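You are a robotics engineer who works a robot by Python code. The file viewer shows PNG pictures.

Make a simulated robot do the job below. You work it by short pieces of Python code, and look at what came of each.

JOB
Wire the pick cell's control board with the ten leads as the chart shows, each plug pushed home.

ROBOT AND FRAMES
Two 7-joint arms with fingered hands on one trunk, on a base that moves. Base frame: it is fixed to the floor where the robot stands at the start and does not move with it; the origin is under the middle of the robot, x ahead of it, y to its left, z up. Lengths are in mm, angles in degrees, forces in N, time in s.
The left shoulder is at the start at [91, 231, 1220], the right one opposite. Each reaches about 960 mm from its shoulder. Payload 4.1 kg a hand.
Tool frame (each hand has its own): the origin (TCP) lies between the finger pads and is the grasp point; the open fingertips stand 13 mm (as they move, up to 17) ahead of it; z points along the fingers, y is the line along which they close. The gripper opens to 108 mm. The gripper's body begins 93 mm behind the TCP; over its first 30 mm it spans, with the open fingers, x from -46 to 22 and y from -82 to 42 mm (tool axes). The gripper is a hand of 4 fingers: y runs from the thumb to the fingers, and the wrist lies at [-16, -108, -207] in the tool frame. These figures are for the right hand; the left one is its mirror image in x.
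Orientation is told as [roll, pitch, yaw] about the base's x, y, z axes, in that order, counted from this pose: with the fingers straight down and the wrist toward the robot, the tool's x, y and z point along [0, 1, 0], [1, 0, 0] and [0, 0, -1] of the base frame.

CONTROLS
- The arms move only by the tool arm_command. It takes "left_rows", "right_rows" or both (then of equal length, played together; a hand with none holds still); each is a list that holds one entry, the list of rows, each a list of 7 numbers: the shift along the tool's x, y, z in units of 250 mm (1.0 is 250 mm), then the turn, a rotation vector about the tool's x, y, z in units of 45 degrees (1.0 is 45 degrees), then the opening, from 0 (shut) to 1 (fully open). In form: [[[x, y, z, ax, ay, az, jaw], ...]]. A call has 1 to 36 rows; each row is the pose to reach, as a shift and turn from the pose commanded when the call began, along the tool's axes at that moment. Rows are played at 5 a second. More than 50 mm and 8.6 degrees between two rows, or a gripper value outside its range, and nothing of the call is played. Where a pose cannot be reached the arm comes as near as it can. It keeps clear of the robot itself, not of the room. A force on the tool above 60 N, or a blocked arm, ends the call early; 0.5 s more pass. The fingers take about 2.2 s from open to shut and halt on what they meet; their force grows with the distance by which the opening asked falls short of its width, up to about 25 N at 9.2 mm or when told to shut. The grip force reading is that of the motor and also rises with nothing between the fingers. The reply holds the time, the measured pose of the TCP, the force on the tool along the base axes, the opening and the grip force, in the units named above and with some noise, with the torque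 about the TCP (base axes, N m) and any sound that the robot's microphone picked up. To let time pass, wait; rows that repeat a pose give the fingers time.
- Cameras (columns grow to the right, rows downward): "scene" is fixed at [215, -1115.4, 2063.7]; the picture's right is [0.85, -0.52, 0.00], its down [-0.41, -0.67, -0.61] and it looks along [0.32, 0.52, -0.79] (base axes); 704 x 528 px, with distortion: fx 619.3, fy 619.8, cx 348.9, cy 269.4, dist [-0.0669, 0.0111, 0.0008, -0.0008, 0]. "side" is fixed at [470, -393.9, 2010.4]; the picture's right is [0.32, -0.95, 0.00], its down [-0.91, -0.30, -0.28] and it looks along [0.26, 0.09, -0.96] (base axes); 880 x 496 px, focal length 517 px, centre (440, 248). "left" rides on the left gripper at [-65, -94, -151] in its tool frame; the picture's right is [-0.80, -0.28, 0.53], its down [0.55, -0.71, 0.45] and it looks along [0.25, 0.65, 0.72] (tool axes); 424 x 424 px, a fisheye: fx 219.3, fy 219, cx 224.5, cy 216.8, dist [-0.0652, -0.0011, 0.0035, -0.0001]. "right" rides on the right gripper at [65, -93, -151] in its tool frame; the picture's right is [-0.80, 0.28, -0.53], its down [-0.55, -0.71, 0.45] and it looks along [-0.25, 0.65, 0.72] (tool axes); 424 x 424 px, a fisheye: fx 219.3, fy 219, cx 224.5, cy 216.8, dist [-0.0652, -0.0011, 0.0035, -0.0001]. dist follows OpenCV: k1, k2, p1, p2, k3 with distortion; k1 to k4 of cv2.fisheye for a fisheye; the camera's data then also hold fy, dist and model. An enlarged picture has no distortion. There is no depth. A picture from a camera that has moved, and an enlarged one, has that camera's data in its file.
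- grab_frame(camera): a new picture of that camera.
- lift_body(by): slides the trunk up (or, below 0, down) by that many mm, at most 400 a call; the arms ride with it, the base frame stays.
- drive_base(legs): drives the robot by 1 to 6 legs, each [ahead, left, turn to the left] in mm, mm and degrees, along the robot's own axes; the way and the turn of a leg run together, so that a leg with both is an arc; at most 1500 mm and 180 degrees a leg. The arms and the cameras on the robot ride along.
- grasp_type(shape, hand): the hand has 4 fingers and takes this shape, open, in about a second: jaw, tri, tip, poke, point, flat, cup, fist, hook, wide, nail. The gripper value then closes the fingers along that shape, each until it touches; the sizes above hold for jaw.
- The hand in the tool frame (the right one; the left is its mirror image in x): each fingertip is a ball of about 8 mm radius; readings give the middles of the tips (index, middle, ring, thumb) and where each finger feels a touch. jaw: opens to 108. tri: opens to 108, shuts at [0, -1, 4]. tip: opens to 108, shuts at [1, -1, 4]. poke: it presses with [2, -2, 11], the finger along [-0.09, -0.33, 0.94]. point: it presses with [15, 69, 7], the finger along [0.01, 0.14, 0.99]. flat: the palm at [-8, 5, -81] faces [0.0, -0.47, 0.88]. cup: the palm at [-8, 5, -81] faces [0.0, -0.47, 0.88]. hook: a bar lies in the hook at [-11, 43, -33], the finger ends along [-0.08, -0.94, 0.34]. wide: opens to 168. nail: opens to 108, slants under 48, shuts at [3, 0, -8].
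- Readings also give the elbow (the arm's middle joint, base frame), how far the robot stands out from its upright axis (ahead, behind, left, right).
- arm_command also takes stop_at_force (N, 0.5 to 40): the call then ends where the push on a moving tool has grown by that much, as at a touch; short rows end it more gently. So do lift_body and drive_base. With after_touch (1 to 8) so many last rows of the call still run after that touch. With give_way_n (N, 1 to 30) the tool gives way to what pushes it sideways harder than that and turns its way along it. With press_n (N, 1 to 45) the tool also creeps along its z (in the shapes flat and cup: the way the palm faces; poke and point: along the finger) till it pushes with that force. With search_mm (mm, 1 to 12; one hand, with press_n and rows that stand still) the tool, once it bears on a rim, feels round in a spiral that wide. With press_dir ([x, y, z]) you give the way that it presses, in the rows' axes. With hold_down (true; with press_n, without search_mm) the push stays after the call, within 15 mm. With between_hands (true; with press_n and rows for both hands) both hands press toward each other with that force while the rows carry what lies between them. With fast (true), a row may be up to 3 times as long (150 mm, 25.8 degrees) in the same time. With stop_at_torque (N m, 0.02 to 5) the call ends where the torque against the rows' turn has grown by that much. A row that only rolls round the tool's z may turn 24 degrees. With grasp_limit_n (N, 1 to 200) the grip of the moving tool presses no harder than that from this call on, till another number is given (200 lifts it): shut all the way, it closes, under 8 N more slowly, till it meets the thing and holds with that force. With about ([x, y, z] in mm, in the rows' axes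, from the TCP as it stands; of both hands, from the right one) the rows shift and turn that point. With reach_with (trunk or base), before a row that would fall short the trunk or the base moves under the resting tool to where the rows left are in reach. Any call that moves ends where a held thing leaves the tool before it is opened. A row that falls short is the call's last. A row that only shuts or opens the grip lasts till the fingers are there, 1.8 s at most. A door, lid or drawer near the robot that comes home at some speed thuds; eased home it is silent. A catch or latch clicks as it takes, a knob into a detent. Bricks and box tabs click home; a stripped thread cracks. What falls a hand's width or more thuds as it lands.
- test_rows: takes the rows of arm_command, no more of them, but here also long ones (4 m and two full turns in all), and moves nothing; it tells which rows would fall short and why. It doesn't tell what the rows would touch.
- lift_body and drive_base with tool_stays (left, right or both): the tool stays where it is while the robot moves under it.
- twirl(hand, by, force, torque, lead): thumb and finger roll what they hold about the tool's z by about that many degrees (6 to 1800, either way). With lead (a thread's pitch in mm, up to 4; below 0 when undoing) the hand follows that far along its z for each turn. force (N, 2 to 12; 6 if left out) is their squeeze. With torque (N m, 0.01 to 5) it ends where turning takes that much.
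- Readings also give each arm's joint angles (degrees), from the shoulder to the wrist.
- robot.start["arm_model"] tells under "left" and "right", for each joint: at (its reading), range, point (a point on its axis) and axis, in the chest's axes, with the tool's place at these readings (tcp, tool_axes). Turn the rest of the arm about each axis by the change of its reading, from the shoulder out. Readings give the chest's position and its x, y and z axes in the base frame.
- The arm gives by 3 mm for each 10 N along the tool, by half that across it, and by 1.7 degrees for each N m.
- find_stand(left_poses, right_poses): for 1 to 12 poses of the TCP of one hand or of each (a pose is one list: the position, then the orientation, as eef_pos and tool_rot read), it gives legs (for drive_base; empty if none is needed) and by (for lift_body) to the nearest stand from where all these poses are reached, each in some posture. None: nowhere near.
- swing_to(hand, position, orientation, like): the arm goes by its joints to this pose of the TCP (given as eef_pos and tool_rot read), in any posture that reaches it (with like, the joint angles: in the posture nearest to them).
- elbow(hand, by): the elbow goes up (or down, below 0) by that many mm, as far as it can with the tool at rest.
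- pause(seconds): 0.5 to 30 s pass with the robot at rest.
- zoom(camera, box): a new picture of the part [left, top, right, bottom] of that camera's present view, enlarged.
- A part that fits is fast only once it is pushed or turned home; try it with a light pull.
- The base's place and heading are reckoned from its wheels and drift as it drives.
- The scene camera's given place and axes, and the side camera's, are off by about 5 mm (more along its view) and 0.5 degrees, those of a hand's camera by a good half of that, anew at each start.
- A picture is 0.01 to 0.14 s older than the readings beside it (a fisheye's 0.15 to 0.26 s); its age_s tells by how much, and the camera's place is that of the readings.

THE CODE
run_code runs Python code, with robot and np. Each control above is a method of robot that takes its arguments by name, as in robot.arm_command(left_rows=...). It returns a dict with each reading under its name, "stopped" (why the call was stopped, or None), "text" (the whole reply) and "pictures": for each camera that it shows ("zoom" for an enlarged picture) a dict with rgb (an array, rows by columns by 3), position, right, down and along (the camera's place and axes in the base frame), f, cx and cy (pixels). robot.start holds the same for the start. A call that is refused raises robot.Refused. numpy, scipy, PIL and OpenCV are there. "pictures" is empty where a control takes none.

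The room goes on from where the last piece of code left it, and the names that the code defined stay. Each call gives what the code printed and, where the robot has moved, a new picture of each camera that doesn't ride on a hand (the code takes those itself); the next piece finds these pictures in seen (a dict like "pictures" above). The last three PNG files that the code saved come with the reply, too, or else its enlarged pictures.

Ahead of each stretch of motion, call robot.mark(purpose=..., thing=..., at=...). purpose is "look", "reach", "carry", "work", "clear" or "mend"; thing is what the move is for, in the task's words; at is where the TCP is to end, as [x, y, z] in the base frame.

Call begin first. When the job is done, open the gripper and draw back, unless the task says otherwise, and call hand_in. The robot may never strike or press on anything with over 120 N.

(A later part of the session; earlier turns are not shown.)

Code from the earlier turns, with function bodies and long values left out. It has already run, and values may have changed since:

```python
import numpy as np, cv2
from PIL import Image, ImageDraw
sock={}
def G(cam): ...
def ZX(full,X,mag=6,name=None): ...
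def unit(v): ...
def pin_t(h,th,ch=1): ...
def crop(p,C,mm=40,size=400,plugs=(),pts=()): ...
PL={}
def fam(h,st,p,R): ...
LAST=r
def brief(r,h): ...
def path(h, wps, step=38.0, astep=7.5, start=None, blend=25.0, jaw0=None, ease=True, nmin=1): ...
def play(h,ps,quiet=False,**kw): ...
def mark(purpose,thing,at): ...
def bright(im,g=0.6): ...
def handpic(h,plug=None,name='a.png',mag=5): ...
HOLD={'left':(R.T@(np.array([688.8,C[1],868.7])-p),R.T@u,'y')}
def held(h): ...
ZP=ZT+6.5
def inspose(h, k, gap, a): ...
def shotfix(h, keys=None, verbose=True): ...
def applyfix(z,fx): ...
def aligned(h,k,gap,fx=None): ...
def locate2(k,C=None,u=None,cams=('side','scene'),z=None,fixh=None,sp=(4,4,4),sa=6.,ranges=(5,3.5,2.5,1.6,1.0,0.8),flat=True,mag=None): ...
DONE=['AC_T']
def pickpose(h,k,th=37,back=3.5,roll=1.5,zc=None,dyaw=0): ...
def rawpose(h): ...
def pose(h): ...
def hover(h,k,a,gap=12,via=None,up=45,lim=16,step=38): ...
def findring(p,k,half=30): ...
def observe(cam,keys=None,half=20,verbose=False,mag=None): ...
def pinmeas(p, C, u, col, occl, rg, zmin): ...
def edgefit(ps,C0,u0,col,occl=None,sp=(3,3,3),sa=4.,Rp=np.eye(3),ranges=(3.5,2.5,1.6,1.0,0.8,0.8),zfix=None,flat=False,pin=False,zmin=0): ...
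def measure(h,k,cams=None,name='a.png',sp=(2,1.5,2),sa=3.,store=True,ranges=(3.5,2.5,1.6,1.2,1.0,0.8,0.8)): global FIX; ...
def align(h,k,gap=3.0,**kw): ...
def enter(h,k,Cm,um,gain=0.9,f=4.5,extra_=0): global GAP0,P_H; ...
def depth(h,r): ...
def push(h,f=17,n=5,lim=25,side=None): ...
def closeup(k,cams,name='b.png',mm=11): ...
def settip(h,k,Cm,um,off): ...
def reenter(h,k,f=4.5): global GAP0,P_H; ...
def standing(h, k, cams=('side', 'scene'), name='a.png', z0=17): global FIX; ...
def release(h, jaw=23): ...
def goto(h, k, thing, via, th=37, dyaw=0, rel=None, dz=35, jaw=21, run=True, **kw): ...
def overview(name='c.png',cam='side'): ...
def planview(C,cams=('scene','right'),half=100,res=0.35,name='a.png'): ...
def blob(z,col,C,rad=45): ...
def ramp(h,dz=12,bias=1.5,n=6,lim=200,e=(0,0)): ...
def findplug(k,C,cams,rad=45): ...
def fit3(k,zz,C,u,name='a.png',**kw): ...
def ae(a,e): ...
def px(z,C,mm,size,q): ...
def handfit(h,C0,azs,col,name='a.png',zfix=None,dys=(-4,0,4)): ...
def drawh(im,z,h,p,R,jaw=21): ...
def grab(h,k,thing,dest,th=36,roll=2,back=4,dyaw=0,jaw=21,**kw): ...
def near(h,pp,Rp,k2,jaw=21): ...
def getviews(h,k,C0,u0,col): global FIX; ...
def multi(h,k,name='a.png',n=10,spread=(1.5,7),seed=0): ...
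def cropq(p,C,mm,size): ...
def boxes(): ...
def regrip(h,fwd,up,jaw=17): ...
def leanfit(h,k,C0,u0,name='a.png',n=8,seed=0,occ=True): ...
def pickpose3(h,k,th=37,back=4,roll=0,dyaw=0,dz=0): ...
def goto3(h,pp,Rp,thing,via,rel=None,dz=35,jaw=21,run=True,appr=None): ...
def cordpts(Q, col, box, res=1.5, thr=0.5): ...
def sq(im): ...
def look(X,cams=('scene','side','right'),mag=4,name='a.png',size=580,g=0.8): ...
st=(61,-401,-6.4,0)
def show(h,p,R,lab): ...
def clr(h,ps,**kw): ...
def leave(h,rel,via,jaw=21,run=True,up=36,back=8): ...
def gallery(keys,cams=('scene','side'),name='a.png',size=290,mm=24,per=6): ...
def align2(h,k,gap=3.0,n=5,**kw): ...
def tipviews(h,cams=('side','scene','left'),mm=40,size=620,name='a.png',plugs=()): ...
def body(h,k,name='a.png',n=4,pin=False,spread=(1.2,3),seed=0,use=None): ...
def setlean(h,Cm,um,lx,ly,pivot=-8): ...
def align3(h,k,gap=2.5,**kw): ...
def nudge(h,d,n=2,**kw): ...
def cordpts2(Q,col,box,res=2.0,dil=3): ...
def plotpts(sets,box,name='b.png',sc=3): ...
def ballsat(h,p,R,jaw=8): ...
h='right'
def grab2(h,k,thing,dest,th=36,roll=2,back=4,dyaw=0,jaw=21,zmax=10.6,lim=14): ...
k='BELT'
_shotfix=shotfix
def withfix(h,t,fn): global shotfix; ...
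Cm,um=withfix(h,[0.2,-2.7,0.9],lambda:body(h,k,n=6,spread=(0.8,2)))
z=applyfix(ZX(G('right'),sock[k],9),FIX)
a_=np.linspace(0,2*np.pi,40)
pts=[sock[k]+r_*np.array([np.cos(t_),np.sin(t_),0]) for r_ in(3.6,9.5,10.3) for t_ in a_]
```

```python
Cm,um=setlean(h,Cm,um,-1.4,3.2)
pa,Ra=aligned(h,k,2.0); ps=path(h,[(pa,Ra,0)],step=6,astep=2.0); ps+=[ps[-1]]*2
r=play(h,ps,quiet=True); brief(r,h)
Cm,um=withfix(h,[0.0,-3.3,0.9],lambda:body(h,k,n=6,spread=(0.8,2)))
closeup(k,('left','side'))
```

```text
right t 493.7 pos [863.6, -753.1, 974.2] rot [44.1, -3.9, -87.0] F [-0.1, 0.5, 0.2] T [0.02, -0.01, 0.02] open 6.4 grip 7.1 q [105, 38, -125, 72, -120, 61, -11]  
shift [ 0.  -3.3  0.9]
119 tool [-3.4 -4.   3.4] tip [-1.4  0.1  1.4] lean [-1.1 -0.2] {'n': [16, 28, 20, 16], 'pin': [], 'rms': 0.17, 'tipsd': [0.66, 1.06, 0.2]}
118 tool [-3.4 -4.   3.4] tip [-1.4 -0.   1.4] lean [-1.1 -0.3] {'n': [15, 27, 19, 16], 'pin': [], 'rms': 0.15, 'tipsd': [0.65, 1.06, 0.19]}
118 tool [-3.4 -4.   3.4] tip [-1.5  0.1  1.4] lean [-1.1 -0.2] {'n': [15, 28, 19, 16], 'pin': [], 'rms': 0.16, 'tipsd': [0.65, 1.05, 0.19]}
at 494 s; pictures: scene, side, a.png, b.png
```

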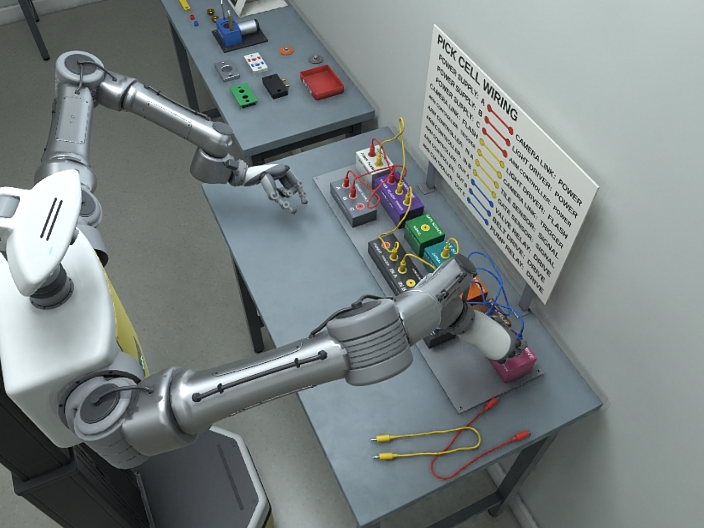

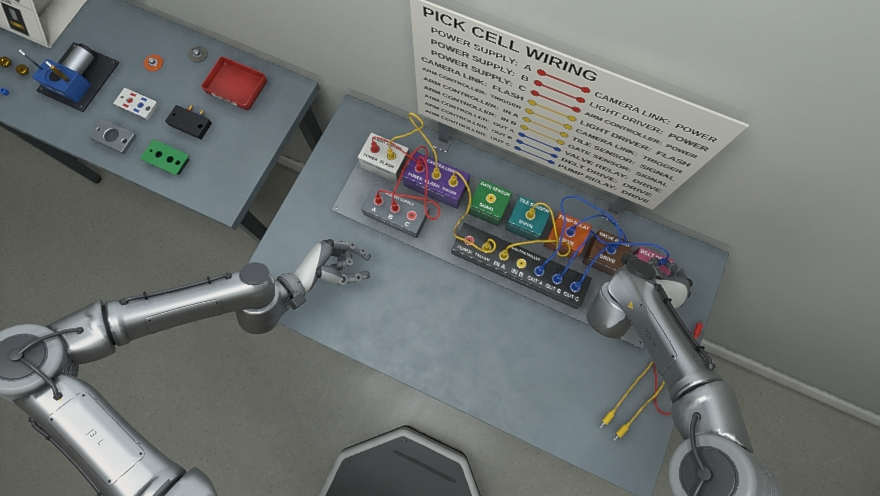

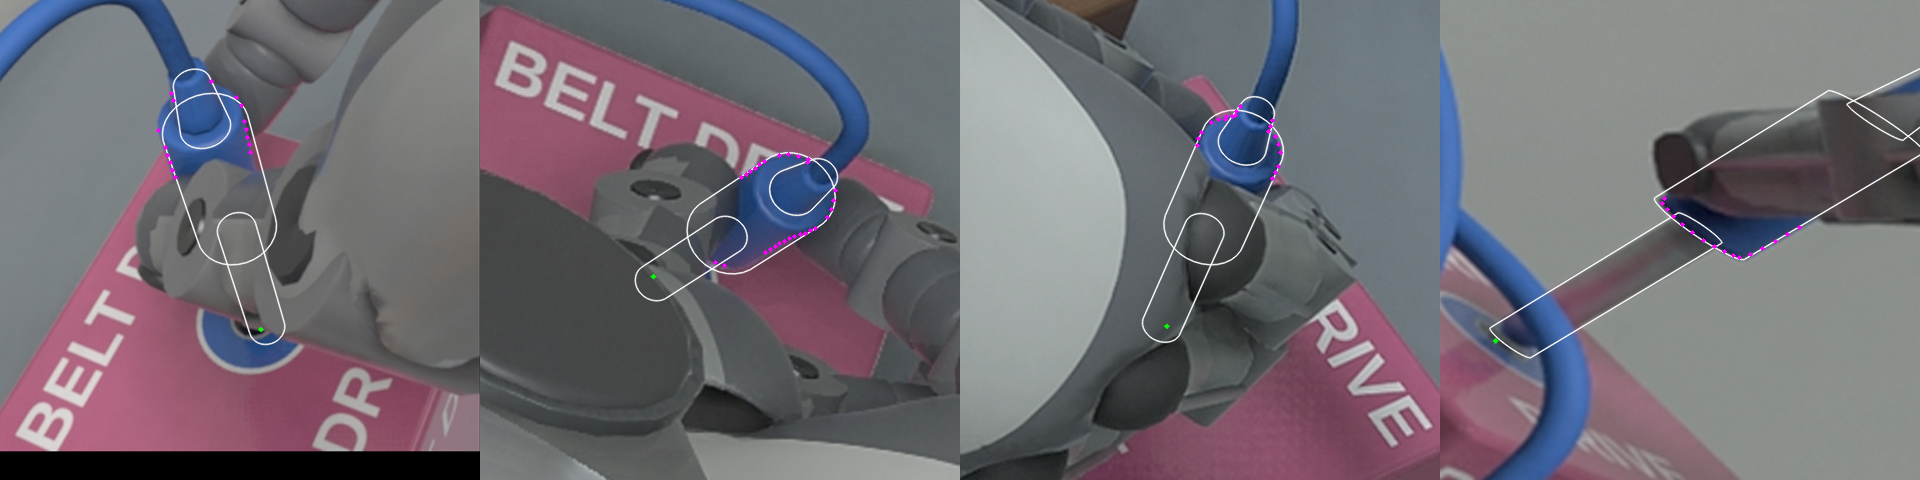

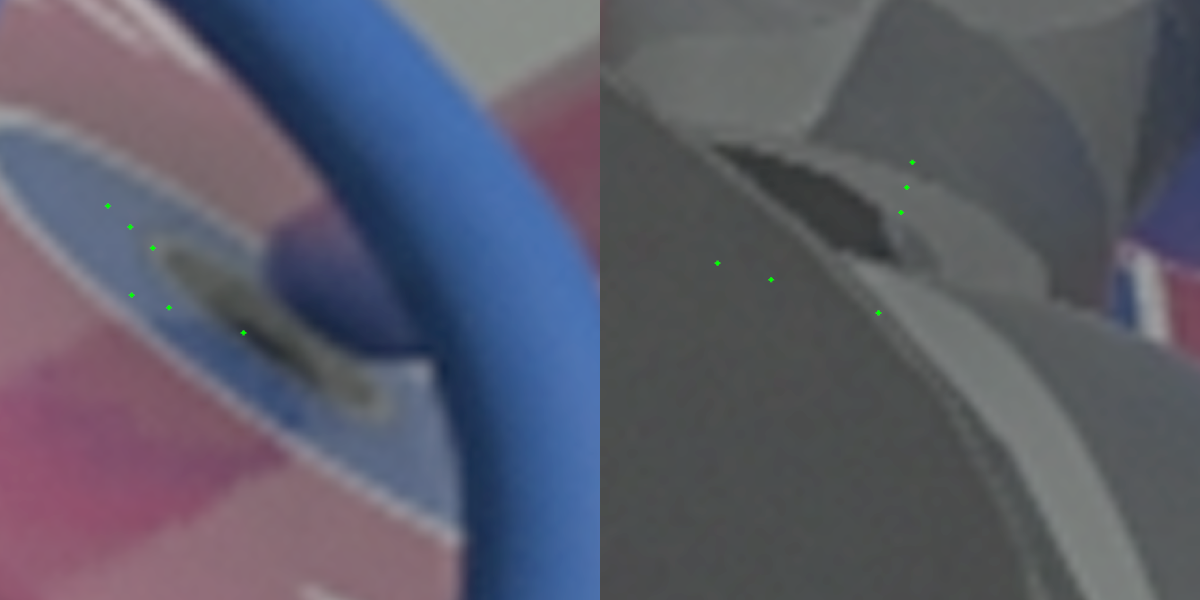

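```python
mark('work','blue lead OUT B-BELT, plug into BELT DRIVE',pose(h)[0]+[0,0,-32])
r=enter(h,k,Cm+[0.7,0.2,0],um,gain=0.9); dp=depth(h,r)
C,d=withfix(h,[0.0,-3.0,0.9],lambda:standing(h,k,cams=('side','scene'),z0=13+30-dp))
closeup(k,('left','side'),mm=16)
```

```text
right t 496.4 pos [864.9, -753.4, 960.3] rot [44.1, -3.9, -86.9] F [-1.5, 1.5, -3.0] T [0.0, 0.05, -0.02] open 6.5 grip 11.7 q [103, 37, -125, 71, -120, 60, -11] STOP stopped in row 11 (right hand): the force on the tool changed by as much as was asked; the commanded pose now lies on the row's line, as far along as the tool got
 depth by arm 13.8 shift [ 0.9 -0.6] touch [[1.5, 4.8, 4.4], None, None, [-0.6, -7.3, 4.0]] heard None mean None
 depth by arm 13.8 shift [ 0.9 -0.6] touch [[1.5, 4.8, 4.4], None, None, [-0.6, -7.3, 4.0]] heard None mean None
gap under shoulder 16.5 off [ 1.1 -0.3] | plug from pinch: forward -1.9 side -1.5 up -1.1 [29, 32, 21]
at 496 s; pictures: scene, side, a.png, b.png
```

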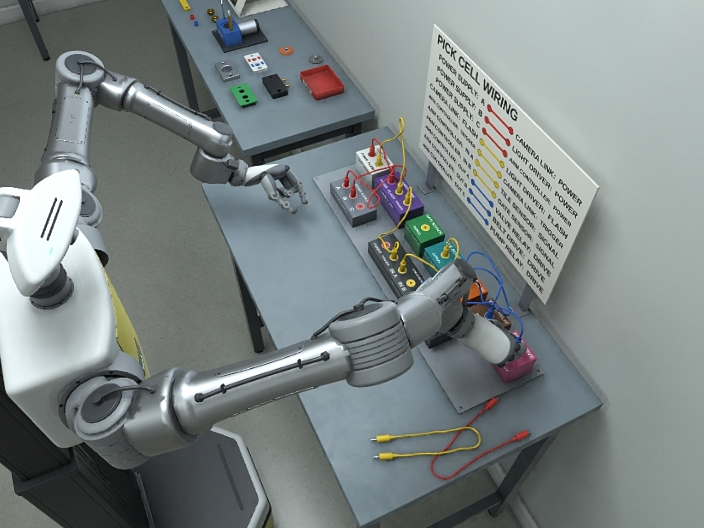

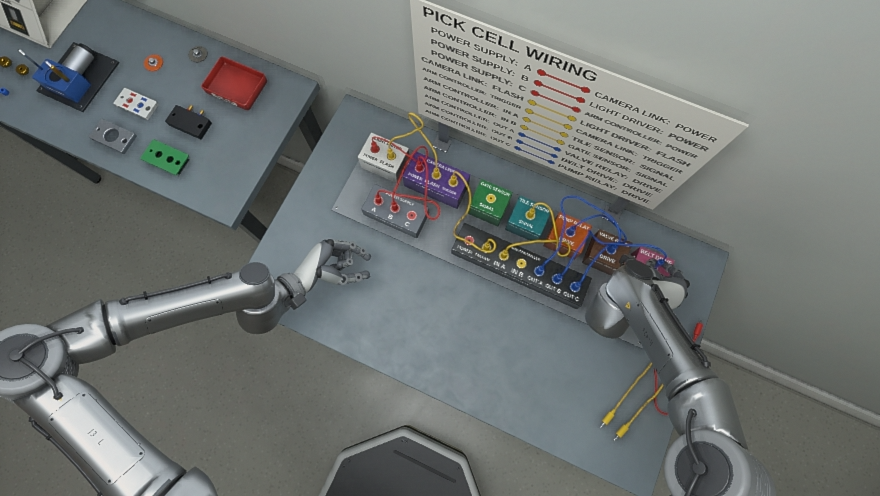

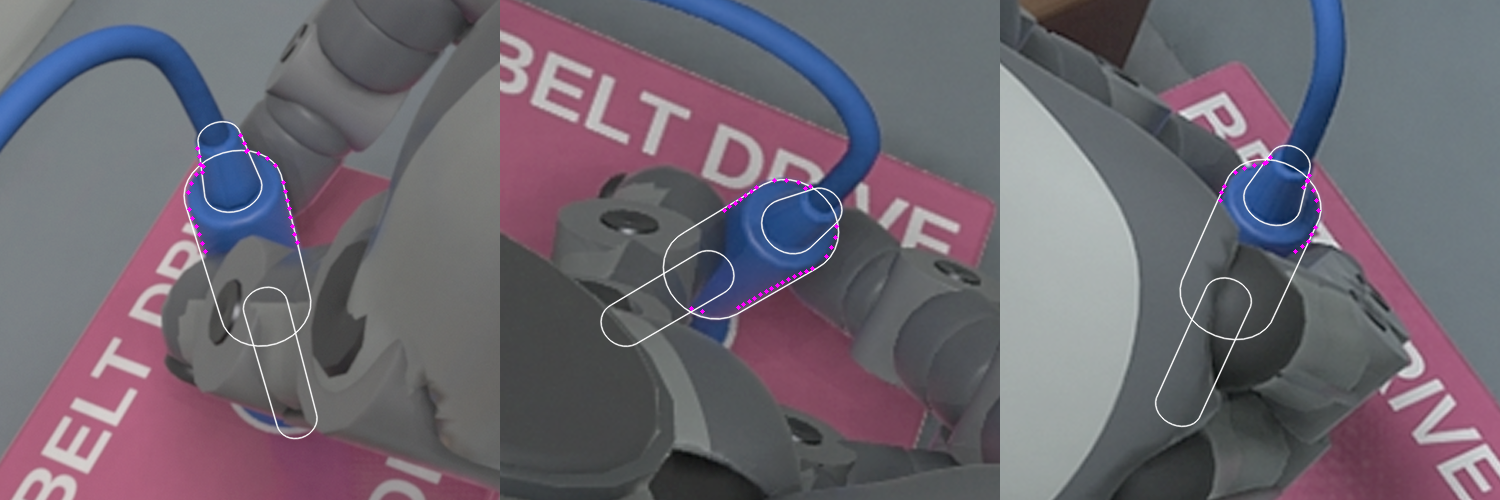

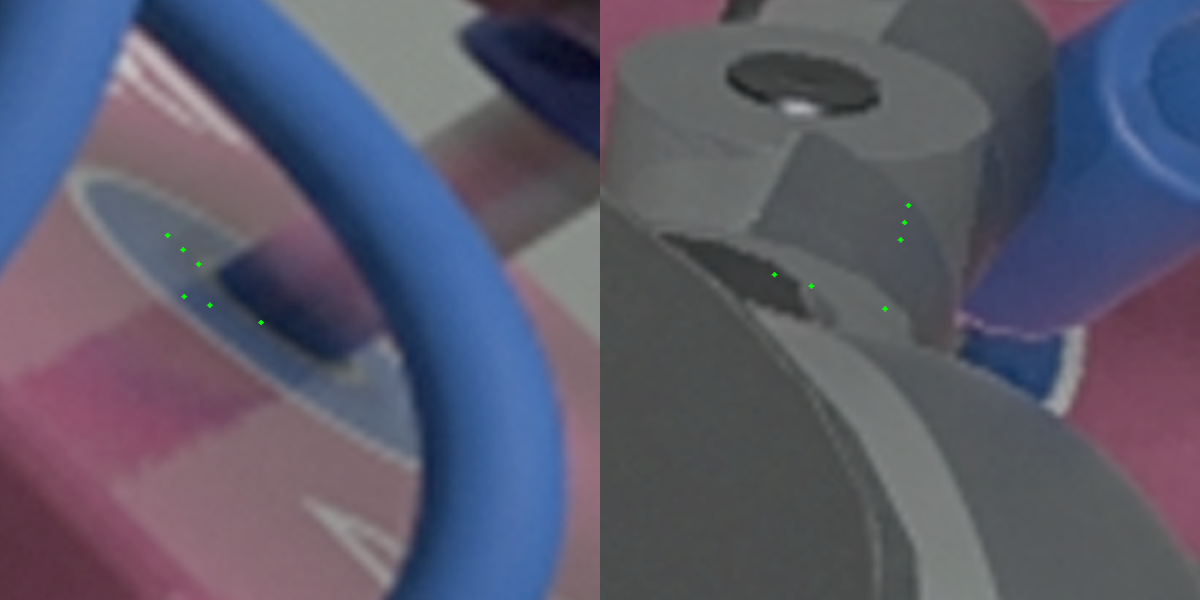

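```python
r=ramp(h,19,-0.3,8); print(np.array(r['right_fingertips'])[[0,3]].tolist())
C,d=withfix(h,[0.0,-3.0,0.9],lambda:standing(h,k,cams=('side','scene'),z0=13+6))
```

```text
right t 498.8 pos [864.2, -753.9, 947.0] rot [44.4, -3.8, -87.1] F [-0.5, 0.9, 9.7] T [0.07, 0.01, 0.02] open 6.6 grip 25.0 q [102, 37, -125, 70, -122, 60, -9]  
 depth by arm 27.1 shift [ 0.7 -0.9] touch [[0.6, 4.6, 3.0], None, None, [-0.1, -8.6, 3.9]] heard None mean None
[[0.5, 9.5, 3.2], [0.9, -13.0, 3.4]]
gap under shoulder 5.2 off [-0.   0.1] | plug from pinch: forward -3.2 side -2.5 up 0.6 [28, 26, 25]
at 499 s; pictures: scene, side, a.png
```

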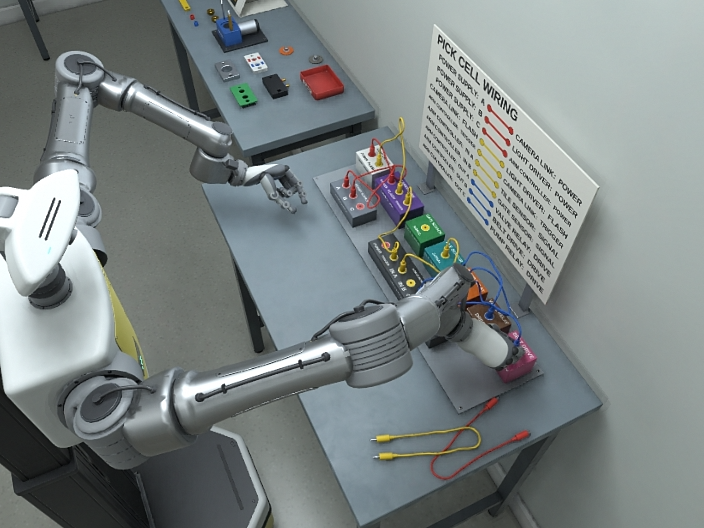

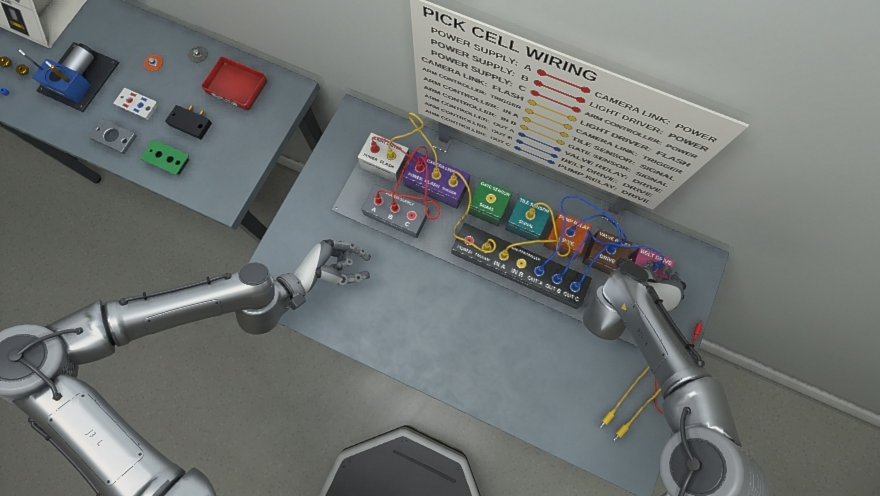

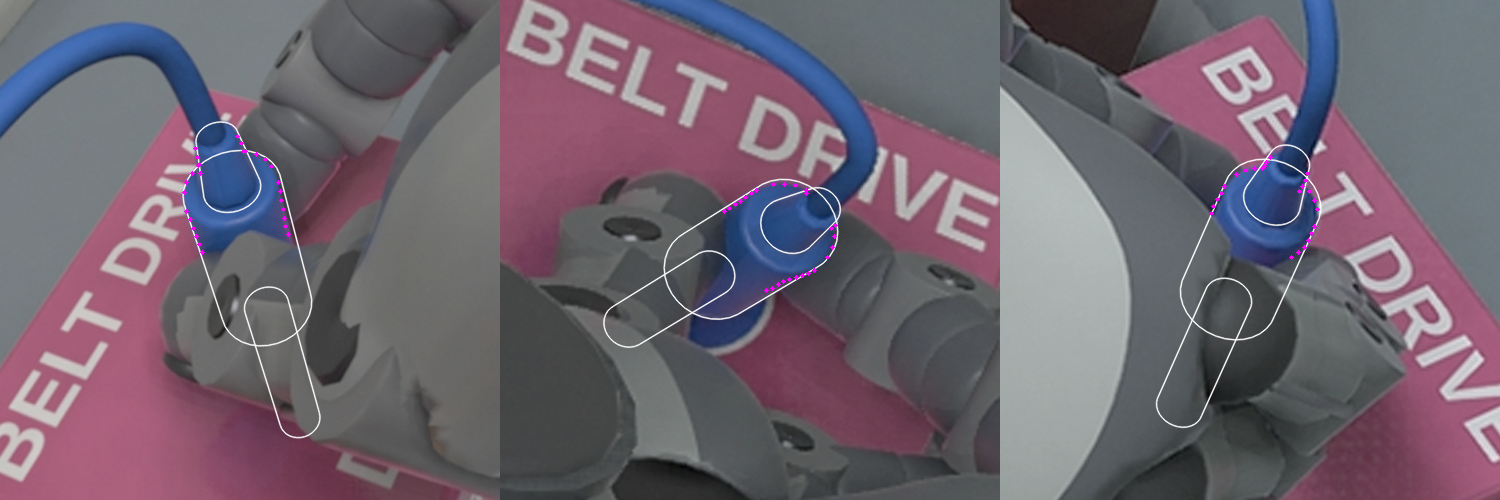

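```python
r=ramp(h,12,-0.2,6); print(np.array(r['right_fingertips'])[[0,3]].tolist())
C,d=withfix(h,[0.0,-3.0,0.9],lambda:standing(h,k,cams=('side','scene'),z0=13+0.5))
closeup(k,('left','side'),mm=16)
```

```text
right t 500.6 pos [862.7, -752.0, 942.5] rot [44.9, -3.8, -87.1] F [1.2, 0.7, 18.9] T [0.13, -0.05, -0.07] open 6.5 grip 24.7 q [101, 36, -125, 70, -122, 60, -8]  
 depth by arm 31.8 shift [-0.3  0.4] touch [[2.2, 4.8, 4.2], None, None, [0.2, -7.8, 3.1]] heard snap mean None
[[1.4, 9.5, 4.2], [0.9, -13.0, 3.4]]
gap under shoulder 0.4 off [-0.2  0.2] | plug from pinch: forward -3.6 side -2.0 up 0.6 [27, 23, 27]
at 501 s; pictures: scene, side, a.png, b.png
```

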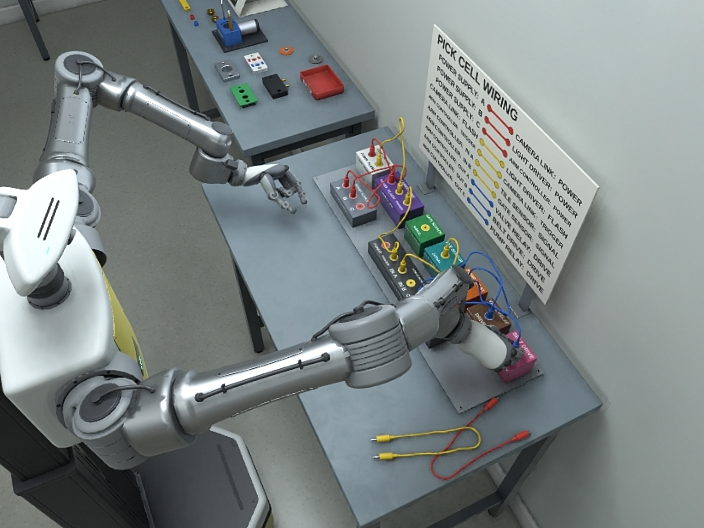

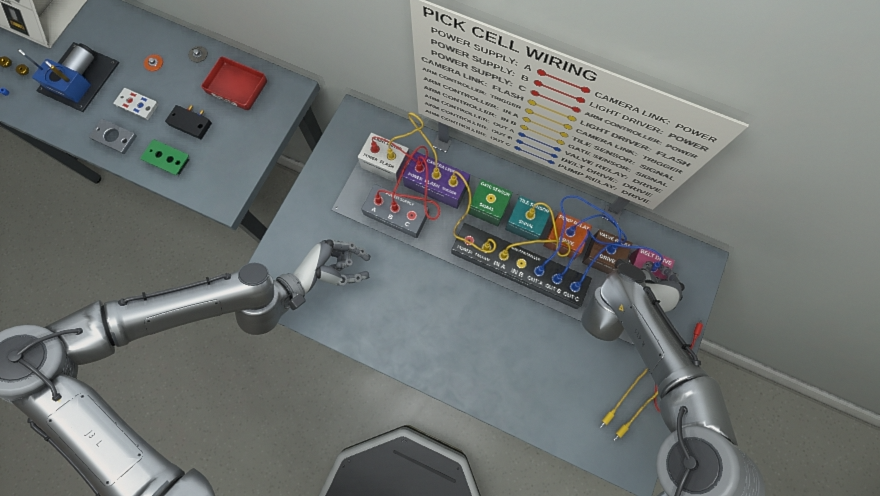

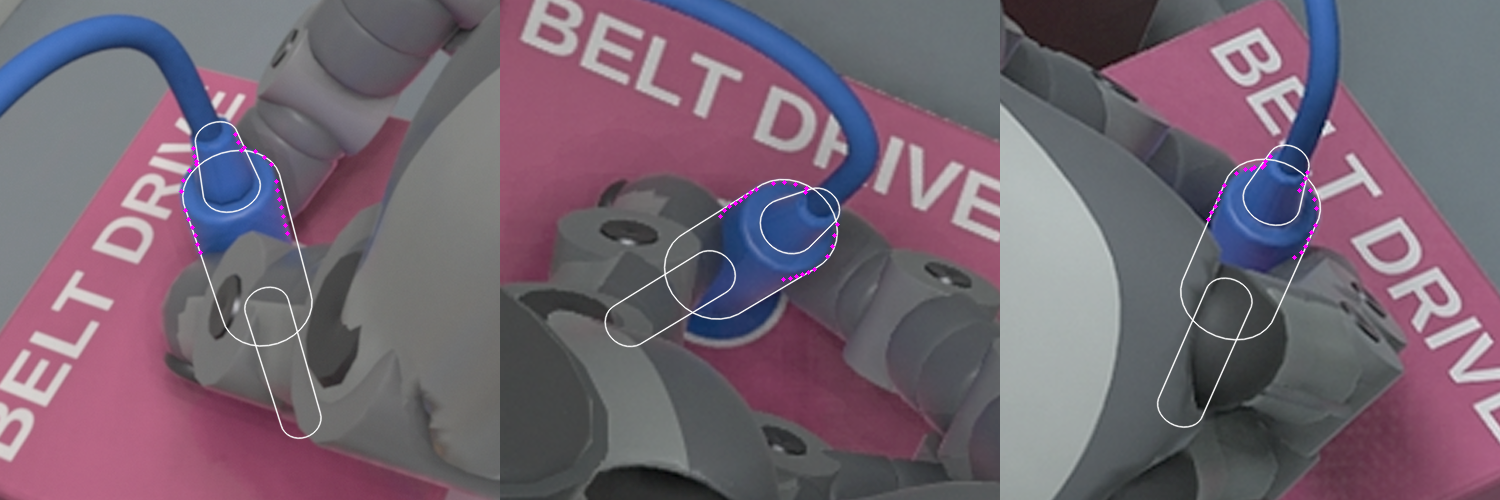

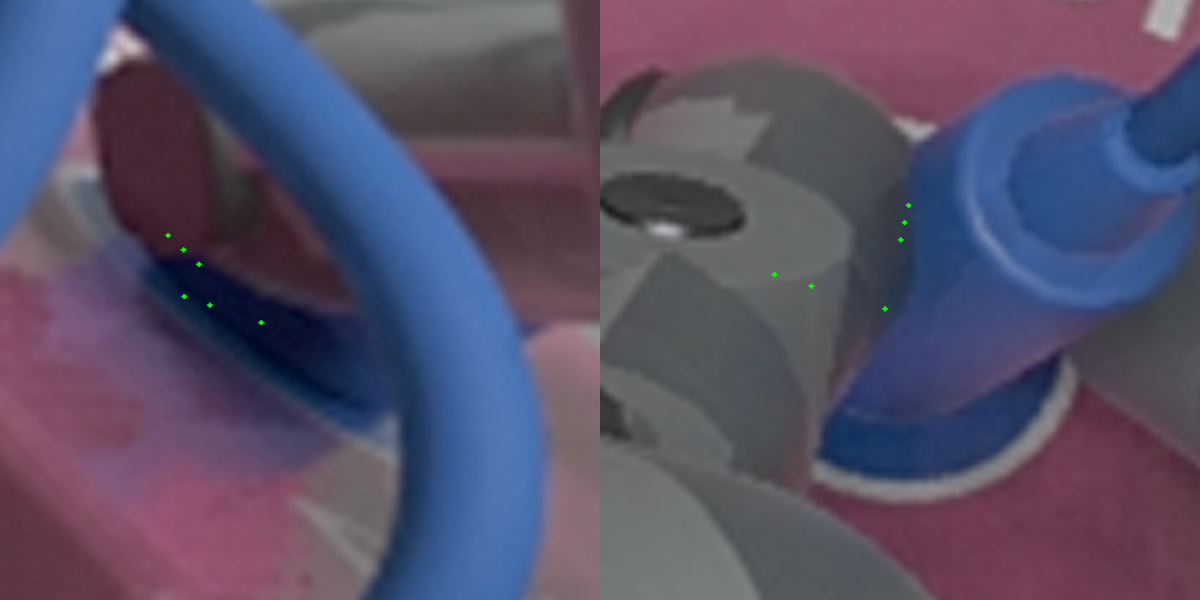

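```python
DONE.append('BELT')
a=locate2('Y4a',C=np.array([535,-750,ZP]),u=155,z=ZP); b=locate2('Y4b',C=np.array([519,-784,ZP]),u=152,z=ZP)
Image.fromarray(np.vstack([a,b])).save('a.png')
for kk,k2 in(('Y4a','Y4b'),('Y4b','Y4a')):
  for th,dy in((42,0),(42,10),(47,0),(47,10),(47,-10)):
    pp,Rp=pickpose(h,kk,th=th,roll=2,back=4,dyaw=dy); f=fam(h,st,pp,Rp)
    print(kk,th,dy,end=' '); near(h,pp,Rp,k2); print('      ',clr(h,(pp,Rp,21),show=4),round(f[0]),np.round(f[1]).astype(int).tolist() if f[1] is not None else None)
for th in(40,46):
  HOLD[h]=(np.array([-0.8,-1.5,7.5]),pin_t(h,th),'y')
  for a_ in(-18,-14,-10,-6):
    pp,Rp=inspose(h,'IN_B',-14,a_); print(th,a_,clr(h,(pp,Rp,19),show=4),round(fam(h,st,pp,Rp)[0]))
```

```text
Y4a [ 535.3 -749.7  867. ] az 155.7 el -0.0 {'n': [56, 54], 'pin': [], 'rms': 0.19, 'tipsd': [0.14, 0.2, 0.14]}
Y4b [ 519.4 -783.6  866.9] az 152.4 el -0.0 {'n': [54, 47], 'pin': [], 'rms': 0.15, 'tipsd': [0.14, 0.2, 0.14]}
Y4a 42 0 near Y4b (np.float64(2.6066117679310814), 'index')
       clear: index/table 8@0, thumb/table 13@0 3 [85, 40, -121, 57, -63, 112, -67]
Y4a 42 10 near Y4b (np.float64(5.758743691335056), 'itip')
       clear: index/table 8@0, thumb/table 13@0 5 [88, 38, -122, 60, -68, 110, -71]
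Y4a 47 0 near Y4b (np.float64(2.9687679442480217), 'index')
       clear: index/table 9@0, thumb/table 15@0 6 [87, 42, -120, 62, -65, 109, -61]
Y4a 47 10 near Y4b (np.float64(5.768163504860048), 'itip')
       clear: index/table 9@0, thumb/table 15@0 8 [89, 41, -120, 65, -70, 107, -65]
Y4a 47 -10 near Y4b (np.float64(0.46963853603672234), 'index')
       clear: index/table 9@0, thumb/table 15@0 5 [85, 44, -118, 59, -59, 110, -56]
Y4b 42 0 near Y4a (np.float64(4.39188768994574), 'ttip')
       clear: index/table 8@0, thumb/table 13@0 4 [84, 45, -121, 59, -64, 111, -66]
Y4b 42 10 near Y4a (np.float64(3.04121218597664), 'thumb')
       clear: index/table 8@0, thumb/table 13@0 5 [86, 43, -122, 62, -69, 110, -70]
Y4b 47 0 near Y4a (np.float64(4.383281386182357), 'ttip')
       clear: index/table 9@0, thumb/table 15@0 7 [85, 47, -119, 64, -66, 108, -61]
Y4b 47 10 near Y4a (np.float64(3.8030231229820934), 'thumb')
       clear: index/table 9@0, thumb/table 15@0 8 [87, 46, -120, 67, -71, 107, -65]
Y4b 47 -10 near Y4a (np.float64(4.833534410285356), 'ttip')
       clear: index/table 9@0, thumb/table 15@0 6 [83, 49, -118, 61, -60, 109, -56]
40 -18 clear: thumb/plugIN_A 2@0, thumb/sleeveIN_A 4@0, index/plugOUT_A 6@0, ttip/AC 7@0 22
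40 -14 clear: thumb/plugIN_A 4@0, index/plugOUT_A 4@0, thumb/sleeveIN_A 6@0, ttip/AC 7@0 24
40 -10 clear: index/plugOUT_A 3@0, thumb/plugIN_A 5@0, index/sleeveOUT_A 6@0, ttip/AC 7@0 27
40 -6 clear: index/plugOUT_A 1@0, index/sleeveOUT_A 4@0, thumb/plugIN_A 7@0, ttip/AC 7@0 29
46 -18 clear: thumb/plugIN_A 2@0, thumb/sleeveIN_A 5@0, ttip/AC 7@0, index/plugOUT_A 7@0 22
46 -14 clear: thumb/plugIN_A 4@0, index/plugOUT_A 5@0, thumb/sleeveIN_A 7@0, ttip/AC 7@0 24
46 -10 clear: index/plugOUT_A 4@0, thumb/plugIN_A 6@0, index/sleeveOUT_A 7@0, ttip/AC 7@0 27
46 -6 clear: index/plugOUT_A 2@0, index/sleeveOUT_A 5@0, ttip/AC 7@0, itip/AC 8@0 29
at 501 s; pictures: a.png
```

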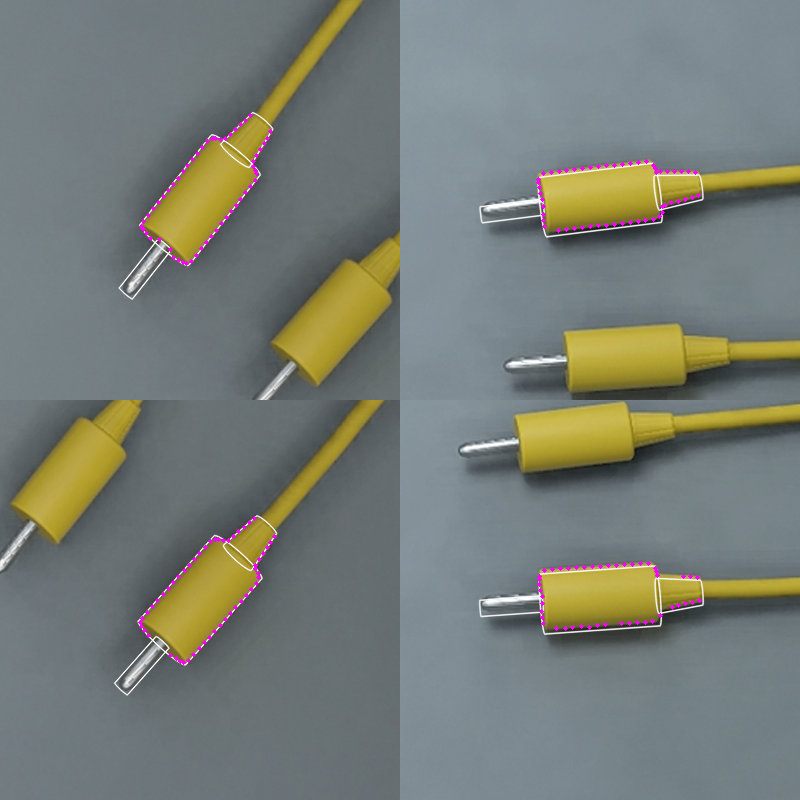

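```python
k='Y4a'
r=goto(h,k,'yellow lead for IN B-GATE, first plug',via=[(790,-755,1015,0.15),(620,-760,985,0.75)],th=45,roll=2,back=4.5,dyaw=6,jaw=21,rel='blue plug in BELT DRIVE',run=True)
handpic(h,(PL[k][0],PL[k][1],'y'),mag=3.5)
tipviews(h,cams=('side','scene'),name='b.png',plugs=[(PL[k][0],PL[k][1],'y')],mm=50)
```

```text
pick clear: index/table 9@0, thumb/table 14@0
way clear: 
test: every row is in reach
right fingertips at the last pose, as now bent (base frame): [[537.0, -762.0, 858.0], [579.0, -762.0, 913.0], [574.0, -757.0, 931.0], [543.0, -740.0, 860.0]]
right t 505.9 pos [544.5, -753.7, 907.2] rot [-44.8, -1.9, -108.5] F [-0.2, 0.0, -0.2] T [0.0, 0.02, 0.02] open 21.9 grip 0.0 q [94, 43, -126, 67, -63, 108, -65]
at 506 s; pictures: scene, side, a.png, b.png
```

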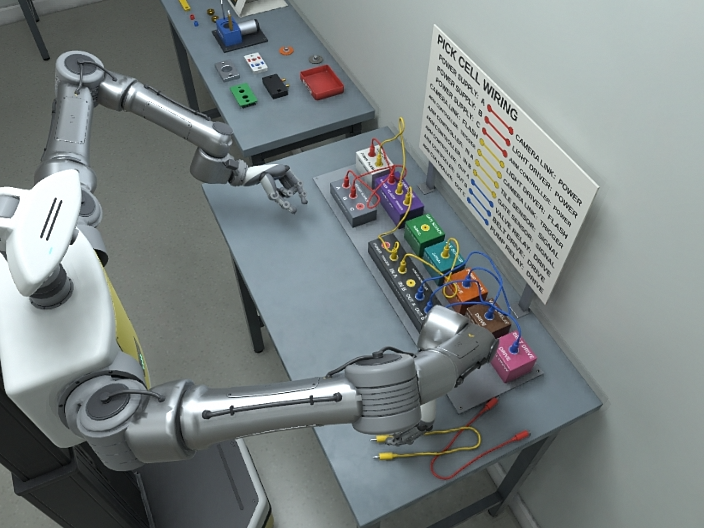

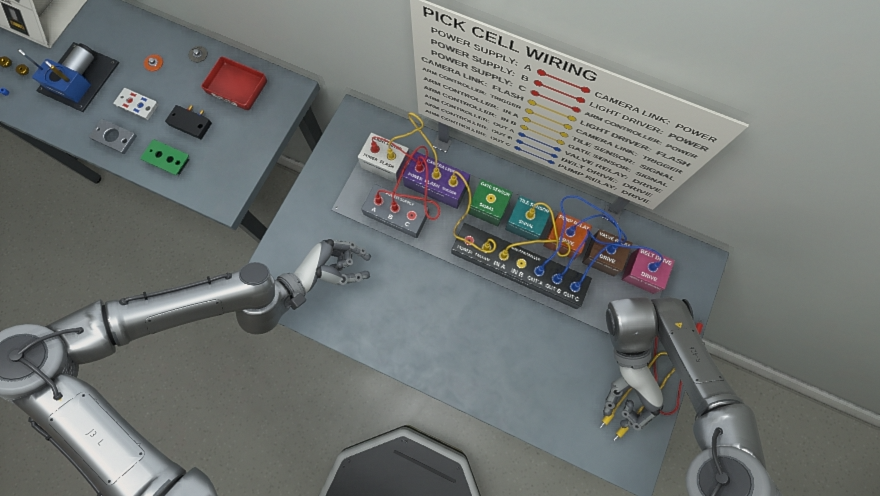

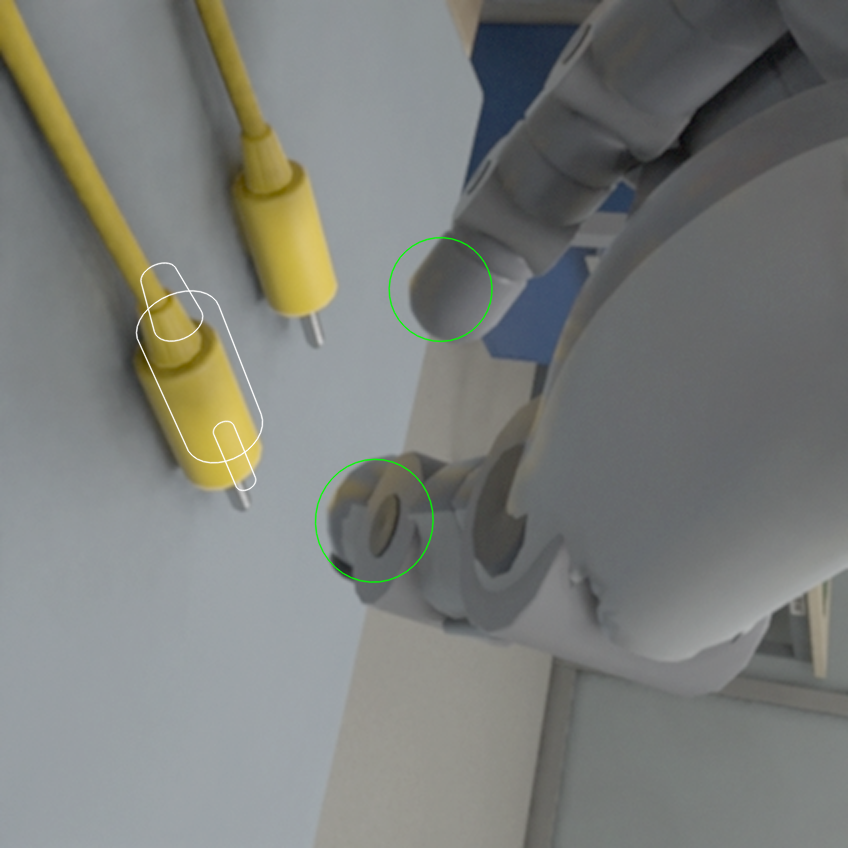

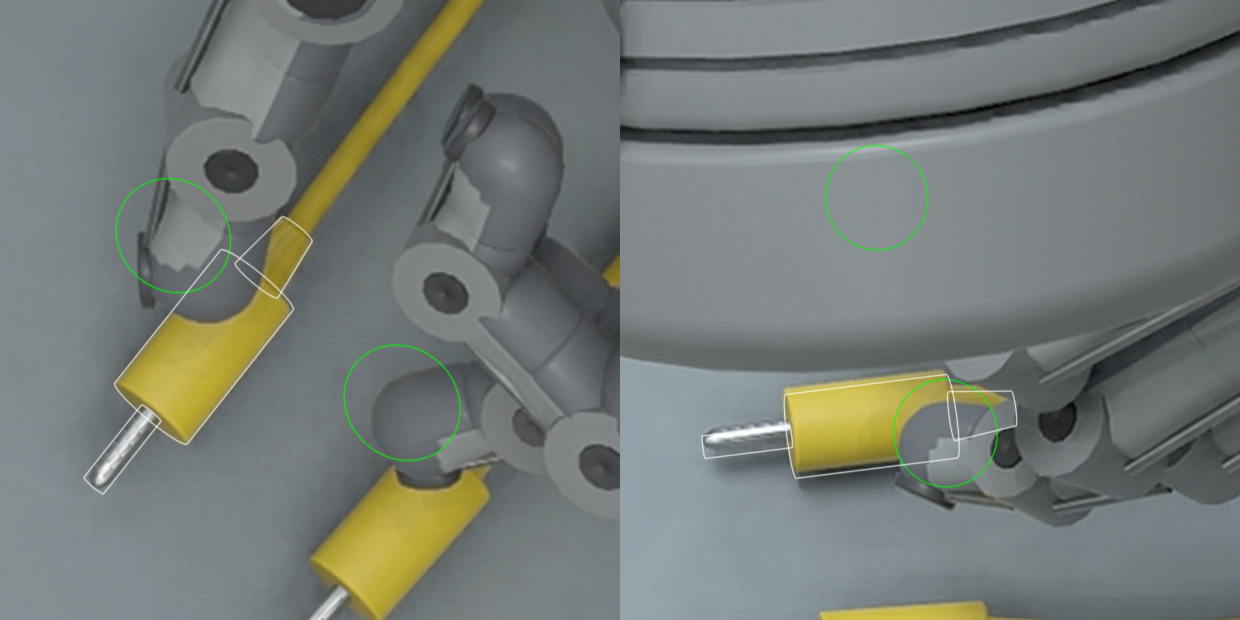

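```python
PL[k]=(PL[k][0]+[1.8,3.8,0],PL[k][1])
ok=grab2(h,k,'yellow lead IN B-GATE, first plug','IN_B',th=45,roll=2,back=4.5,dyaw=6,jaw=21); print(ok,HOLD['right'])
tipviews(h,cams=('side','scene'),name='b.png',plugs=[held(h)])
```

```text
right t 507.6 pos [546.3, -751.2, 875.4] rot [-44.8, -1.9, -108.5] F [-0.3, 0.1, -0.2] T [-0.02, 0.0, -0.01] open 21.9 grip 0.0 q [91, 41, -125, 64, -64, 106, -66]  
 miss [ 0.1 -1.5 -0.5] touch None
right t 509.0 pos [545.8, -748.9, 871.8] rot [-44.9, -1.9, -108.4] F [0.7, -0.6, 3.3] T [0.08, -0.01, -0.02] open 21.5 grip 0.0 q [90, 40, -125, 64, -64, 106, -66]  
 tips z [8.6 9.8] touch [None, None, None, [2.9, -22.9, 12.9]] mean [0.2, 0.21, 2.17]
right t 510.7 pos [544.6, -750.6, 873.2] rot [-44.9, -2.0, -108.4] F [1.0, 0.2, 2.5] T [0.01, -0.01, 0.01] open 6.7 grip 5.9 q [90, 40, -125, 64, -64, 106, -66]  
 touch [[2.0, 5.2, 4.5], None, None, [1.8, -8.9, 6.1]] tips [[0.8, 9.8, 4.7], [-0.6, -13.2, 2.3]]
 hold [-1.7 -1.9  9.6] [-0.71, 0.004, 0.704]
 tips z [ 8.6 10.5]
right t 512.0 pos [544.7, -749.5, 886.8] rot [-44.7, -2.1, -108.5] F [-0.2, 0.3, 0.0] T [0.02, 0.0, -0.01] open 6.7 grip 6.3 q [92, 42, -125, 65, -64, 107, -65]  
 touch [[2.5, 6.2, 4.8], None, None, [1.8, -7.6, 5.5]] tips [[1.4, 11.0, 3.9], [-0.7, -12.1, 3.0]]
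True (array([-1.7, -1.9,  9.6]), array([-0.7,  0. ,  0.7]), 'y')
at 512 s; pictures: scene, side, a.png, b.png
```

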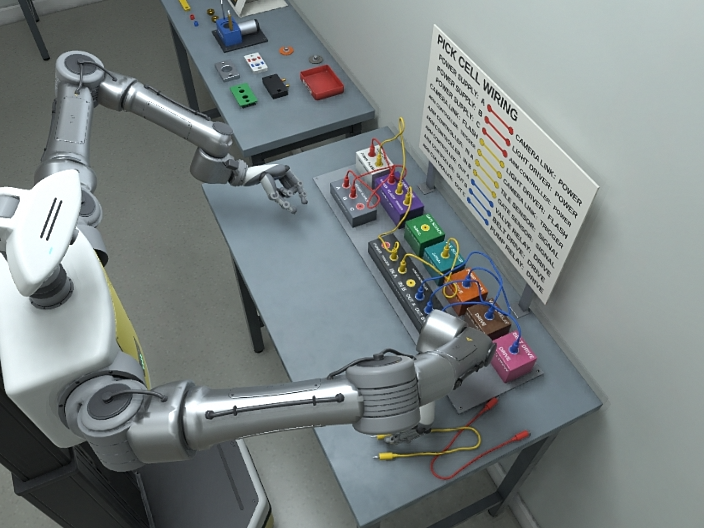

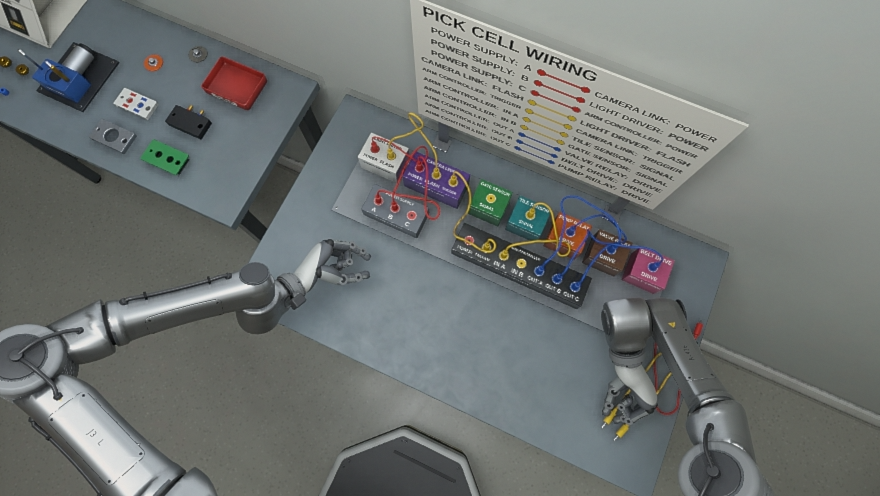

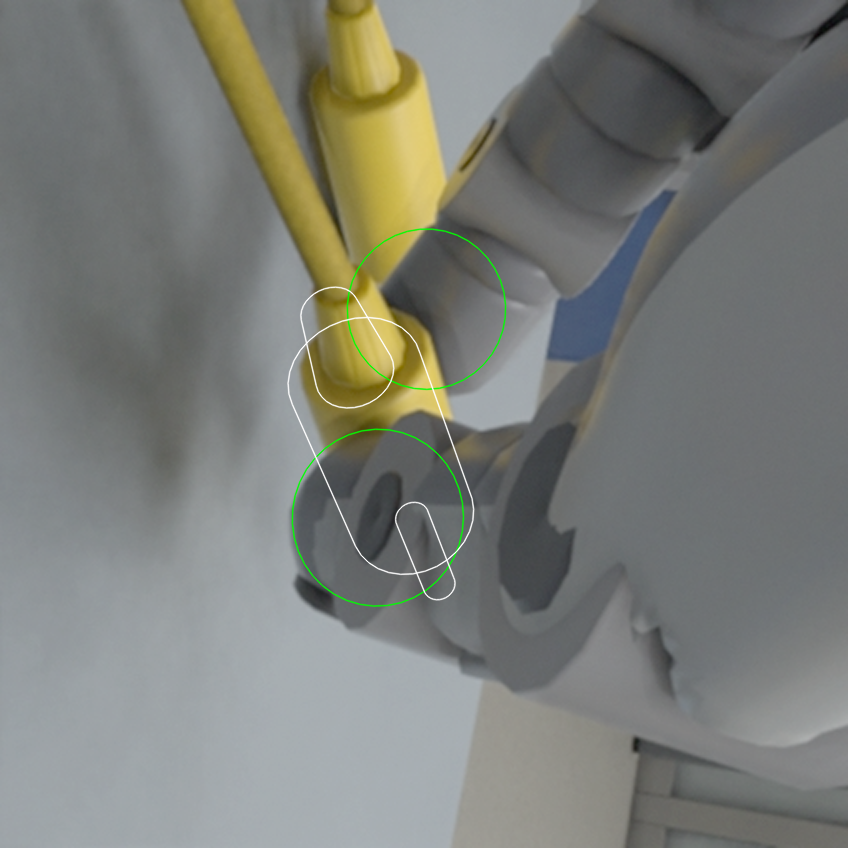

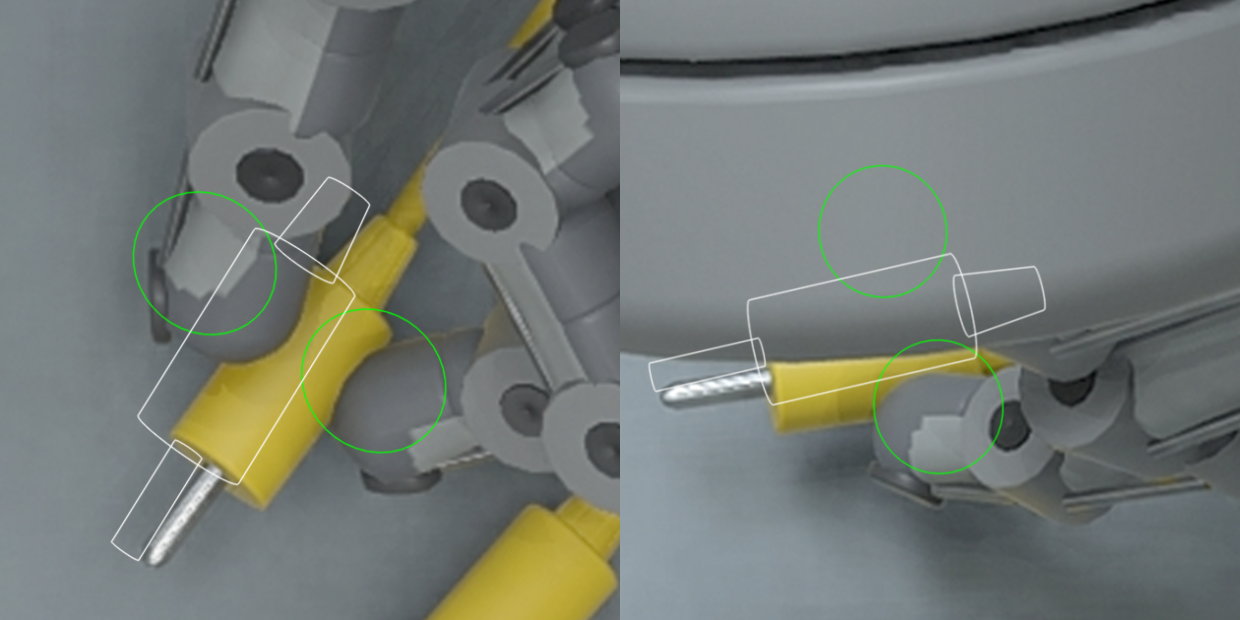

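```python
HOLD[h]=(np.array([-1.6,-1.2,7.5]),pin_t(h,44),'y'); k='IN_B'
hover(h,k,-12,gap=14,via=[(555,-720,950,0.3),(630,-560,1000,0.8),(720,-490,1005,1.0)],lim=16,up=40)
print(LAST['right_fingertips'])
Cm,um=body(h,k,n=6,spread=(1.2,4))
look(sock[k]+[-20,0,30],cams=('scene','side','left'),mag=4.5,name='c.png')
```

```text
clear: itip/sleeveOUT_A 17@16, ttip/sleeveIN_A 18@16, index/sleeveOUT_A 18@16, thumb/sleeveIN_A 19@16
test: every row is in reach
right fingertips at the last pose, as now bent (base frame): [[786.0, -494.0, 951.0], [736.0, -469.0, 992.0], [718.0, -464.0, 985.0], [789.0, -472.0, 951.0]]
right t 516.4 pos [783.4, -484.8, 953.3] rot [43.9, -0.3, -101.9] F [-0.3, 0.0, 0.2] T [0.0, 0.0, 0.02] open 0.0 grip 6.0 q [109, 8, -119, 62, -98, 86, 5] STOP stopped in row 19 (right hand): the held thing left the tool; the commanded pose is now the measured one
 touch None None
[[2.6, 7.3, 5.1], [-9.4, -3.0, -51.1], [-27.1, -8.6, -59.4], [0.4, -7.4, 3.3]]
shift [-0.3 -2.7  0.5]
9 tool [-2.6  2.   6.9] tip [-4.  -6.6 13.1] lean [-0.8  1.2] {'n': [0, 5, 0, 0], 'pin': [], 'rms': 0.03, 'tipsd': [1.21, 2.83, 2.87]}
9 tool [-2.2  1.9  6.5] tip [-3.9 -6.6 13.7] lean [-0.6  1.2] {'n': [0, 5, 0, 0], 'pin': [], 'rms': 0.03, 'tipsd': [1.22, 2.73, 2.87]}
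9 tool [-3.1  0.6  6.9] tip [-7.3 -4.2 13.1] lean [-7.4  3.3] {'n': [0, 6, 0, 0], 'pin': [], 'rms': 0.15, 'tipsd': [1.38, 3.32, 2.86]}
at 517 s; pictures: scene, side, a.png, c.png
```

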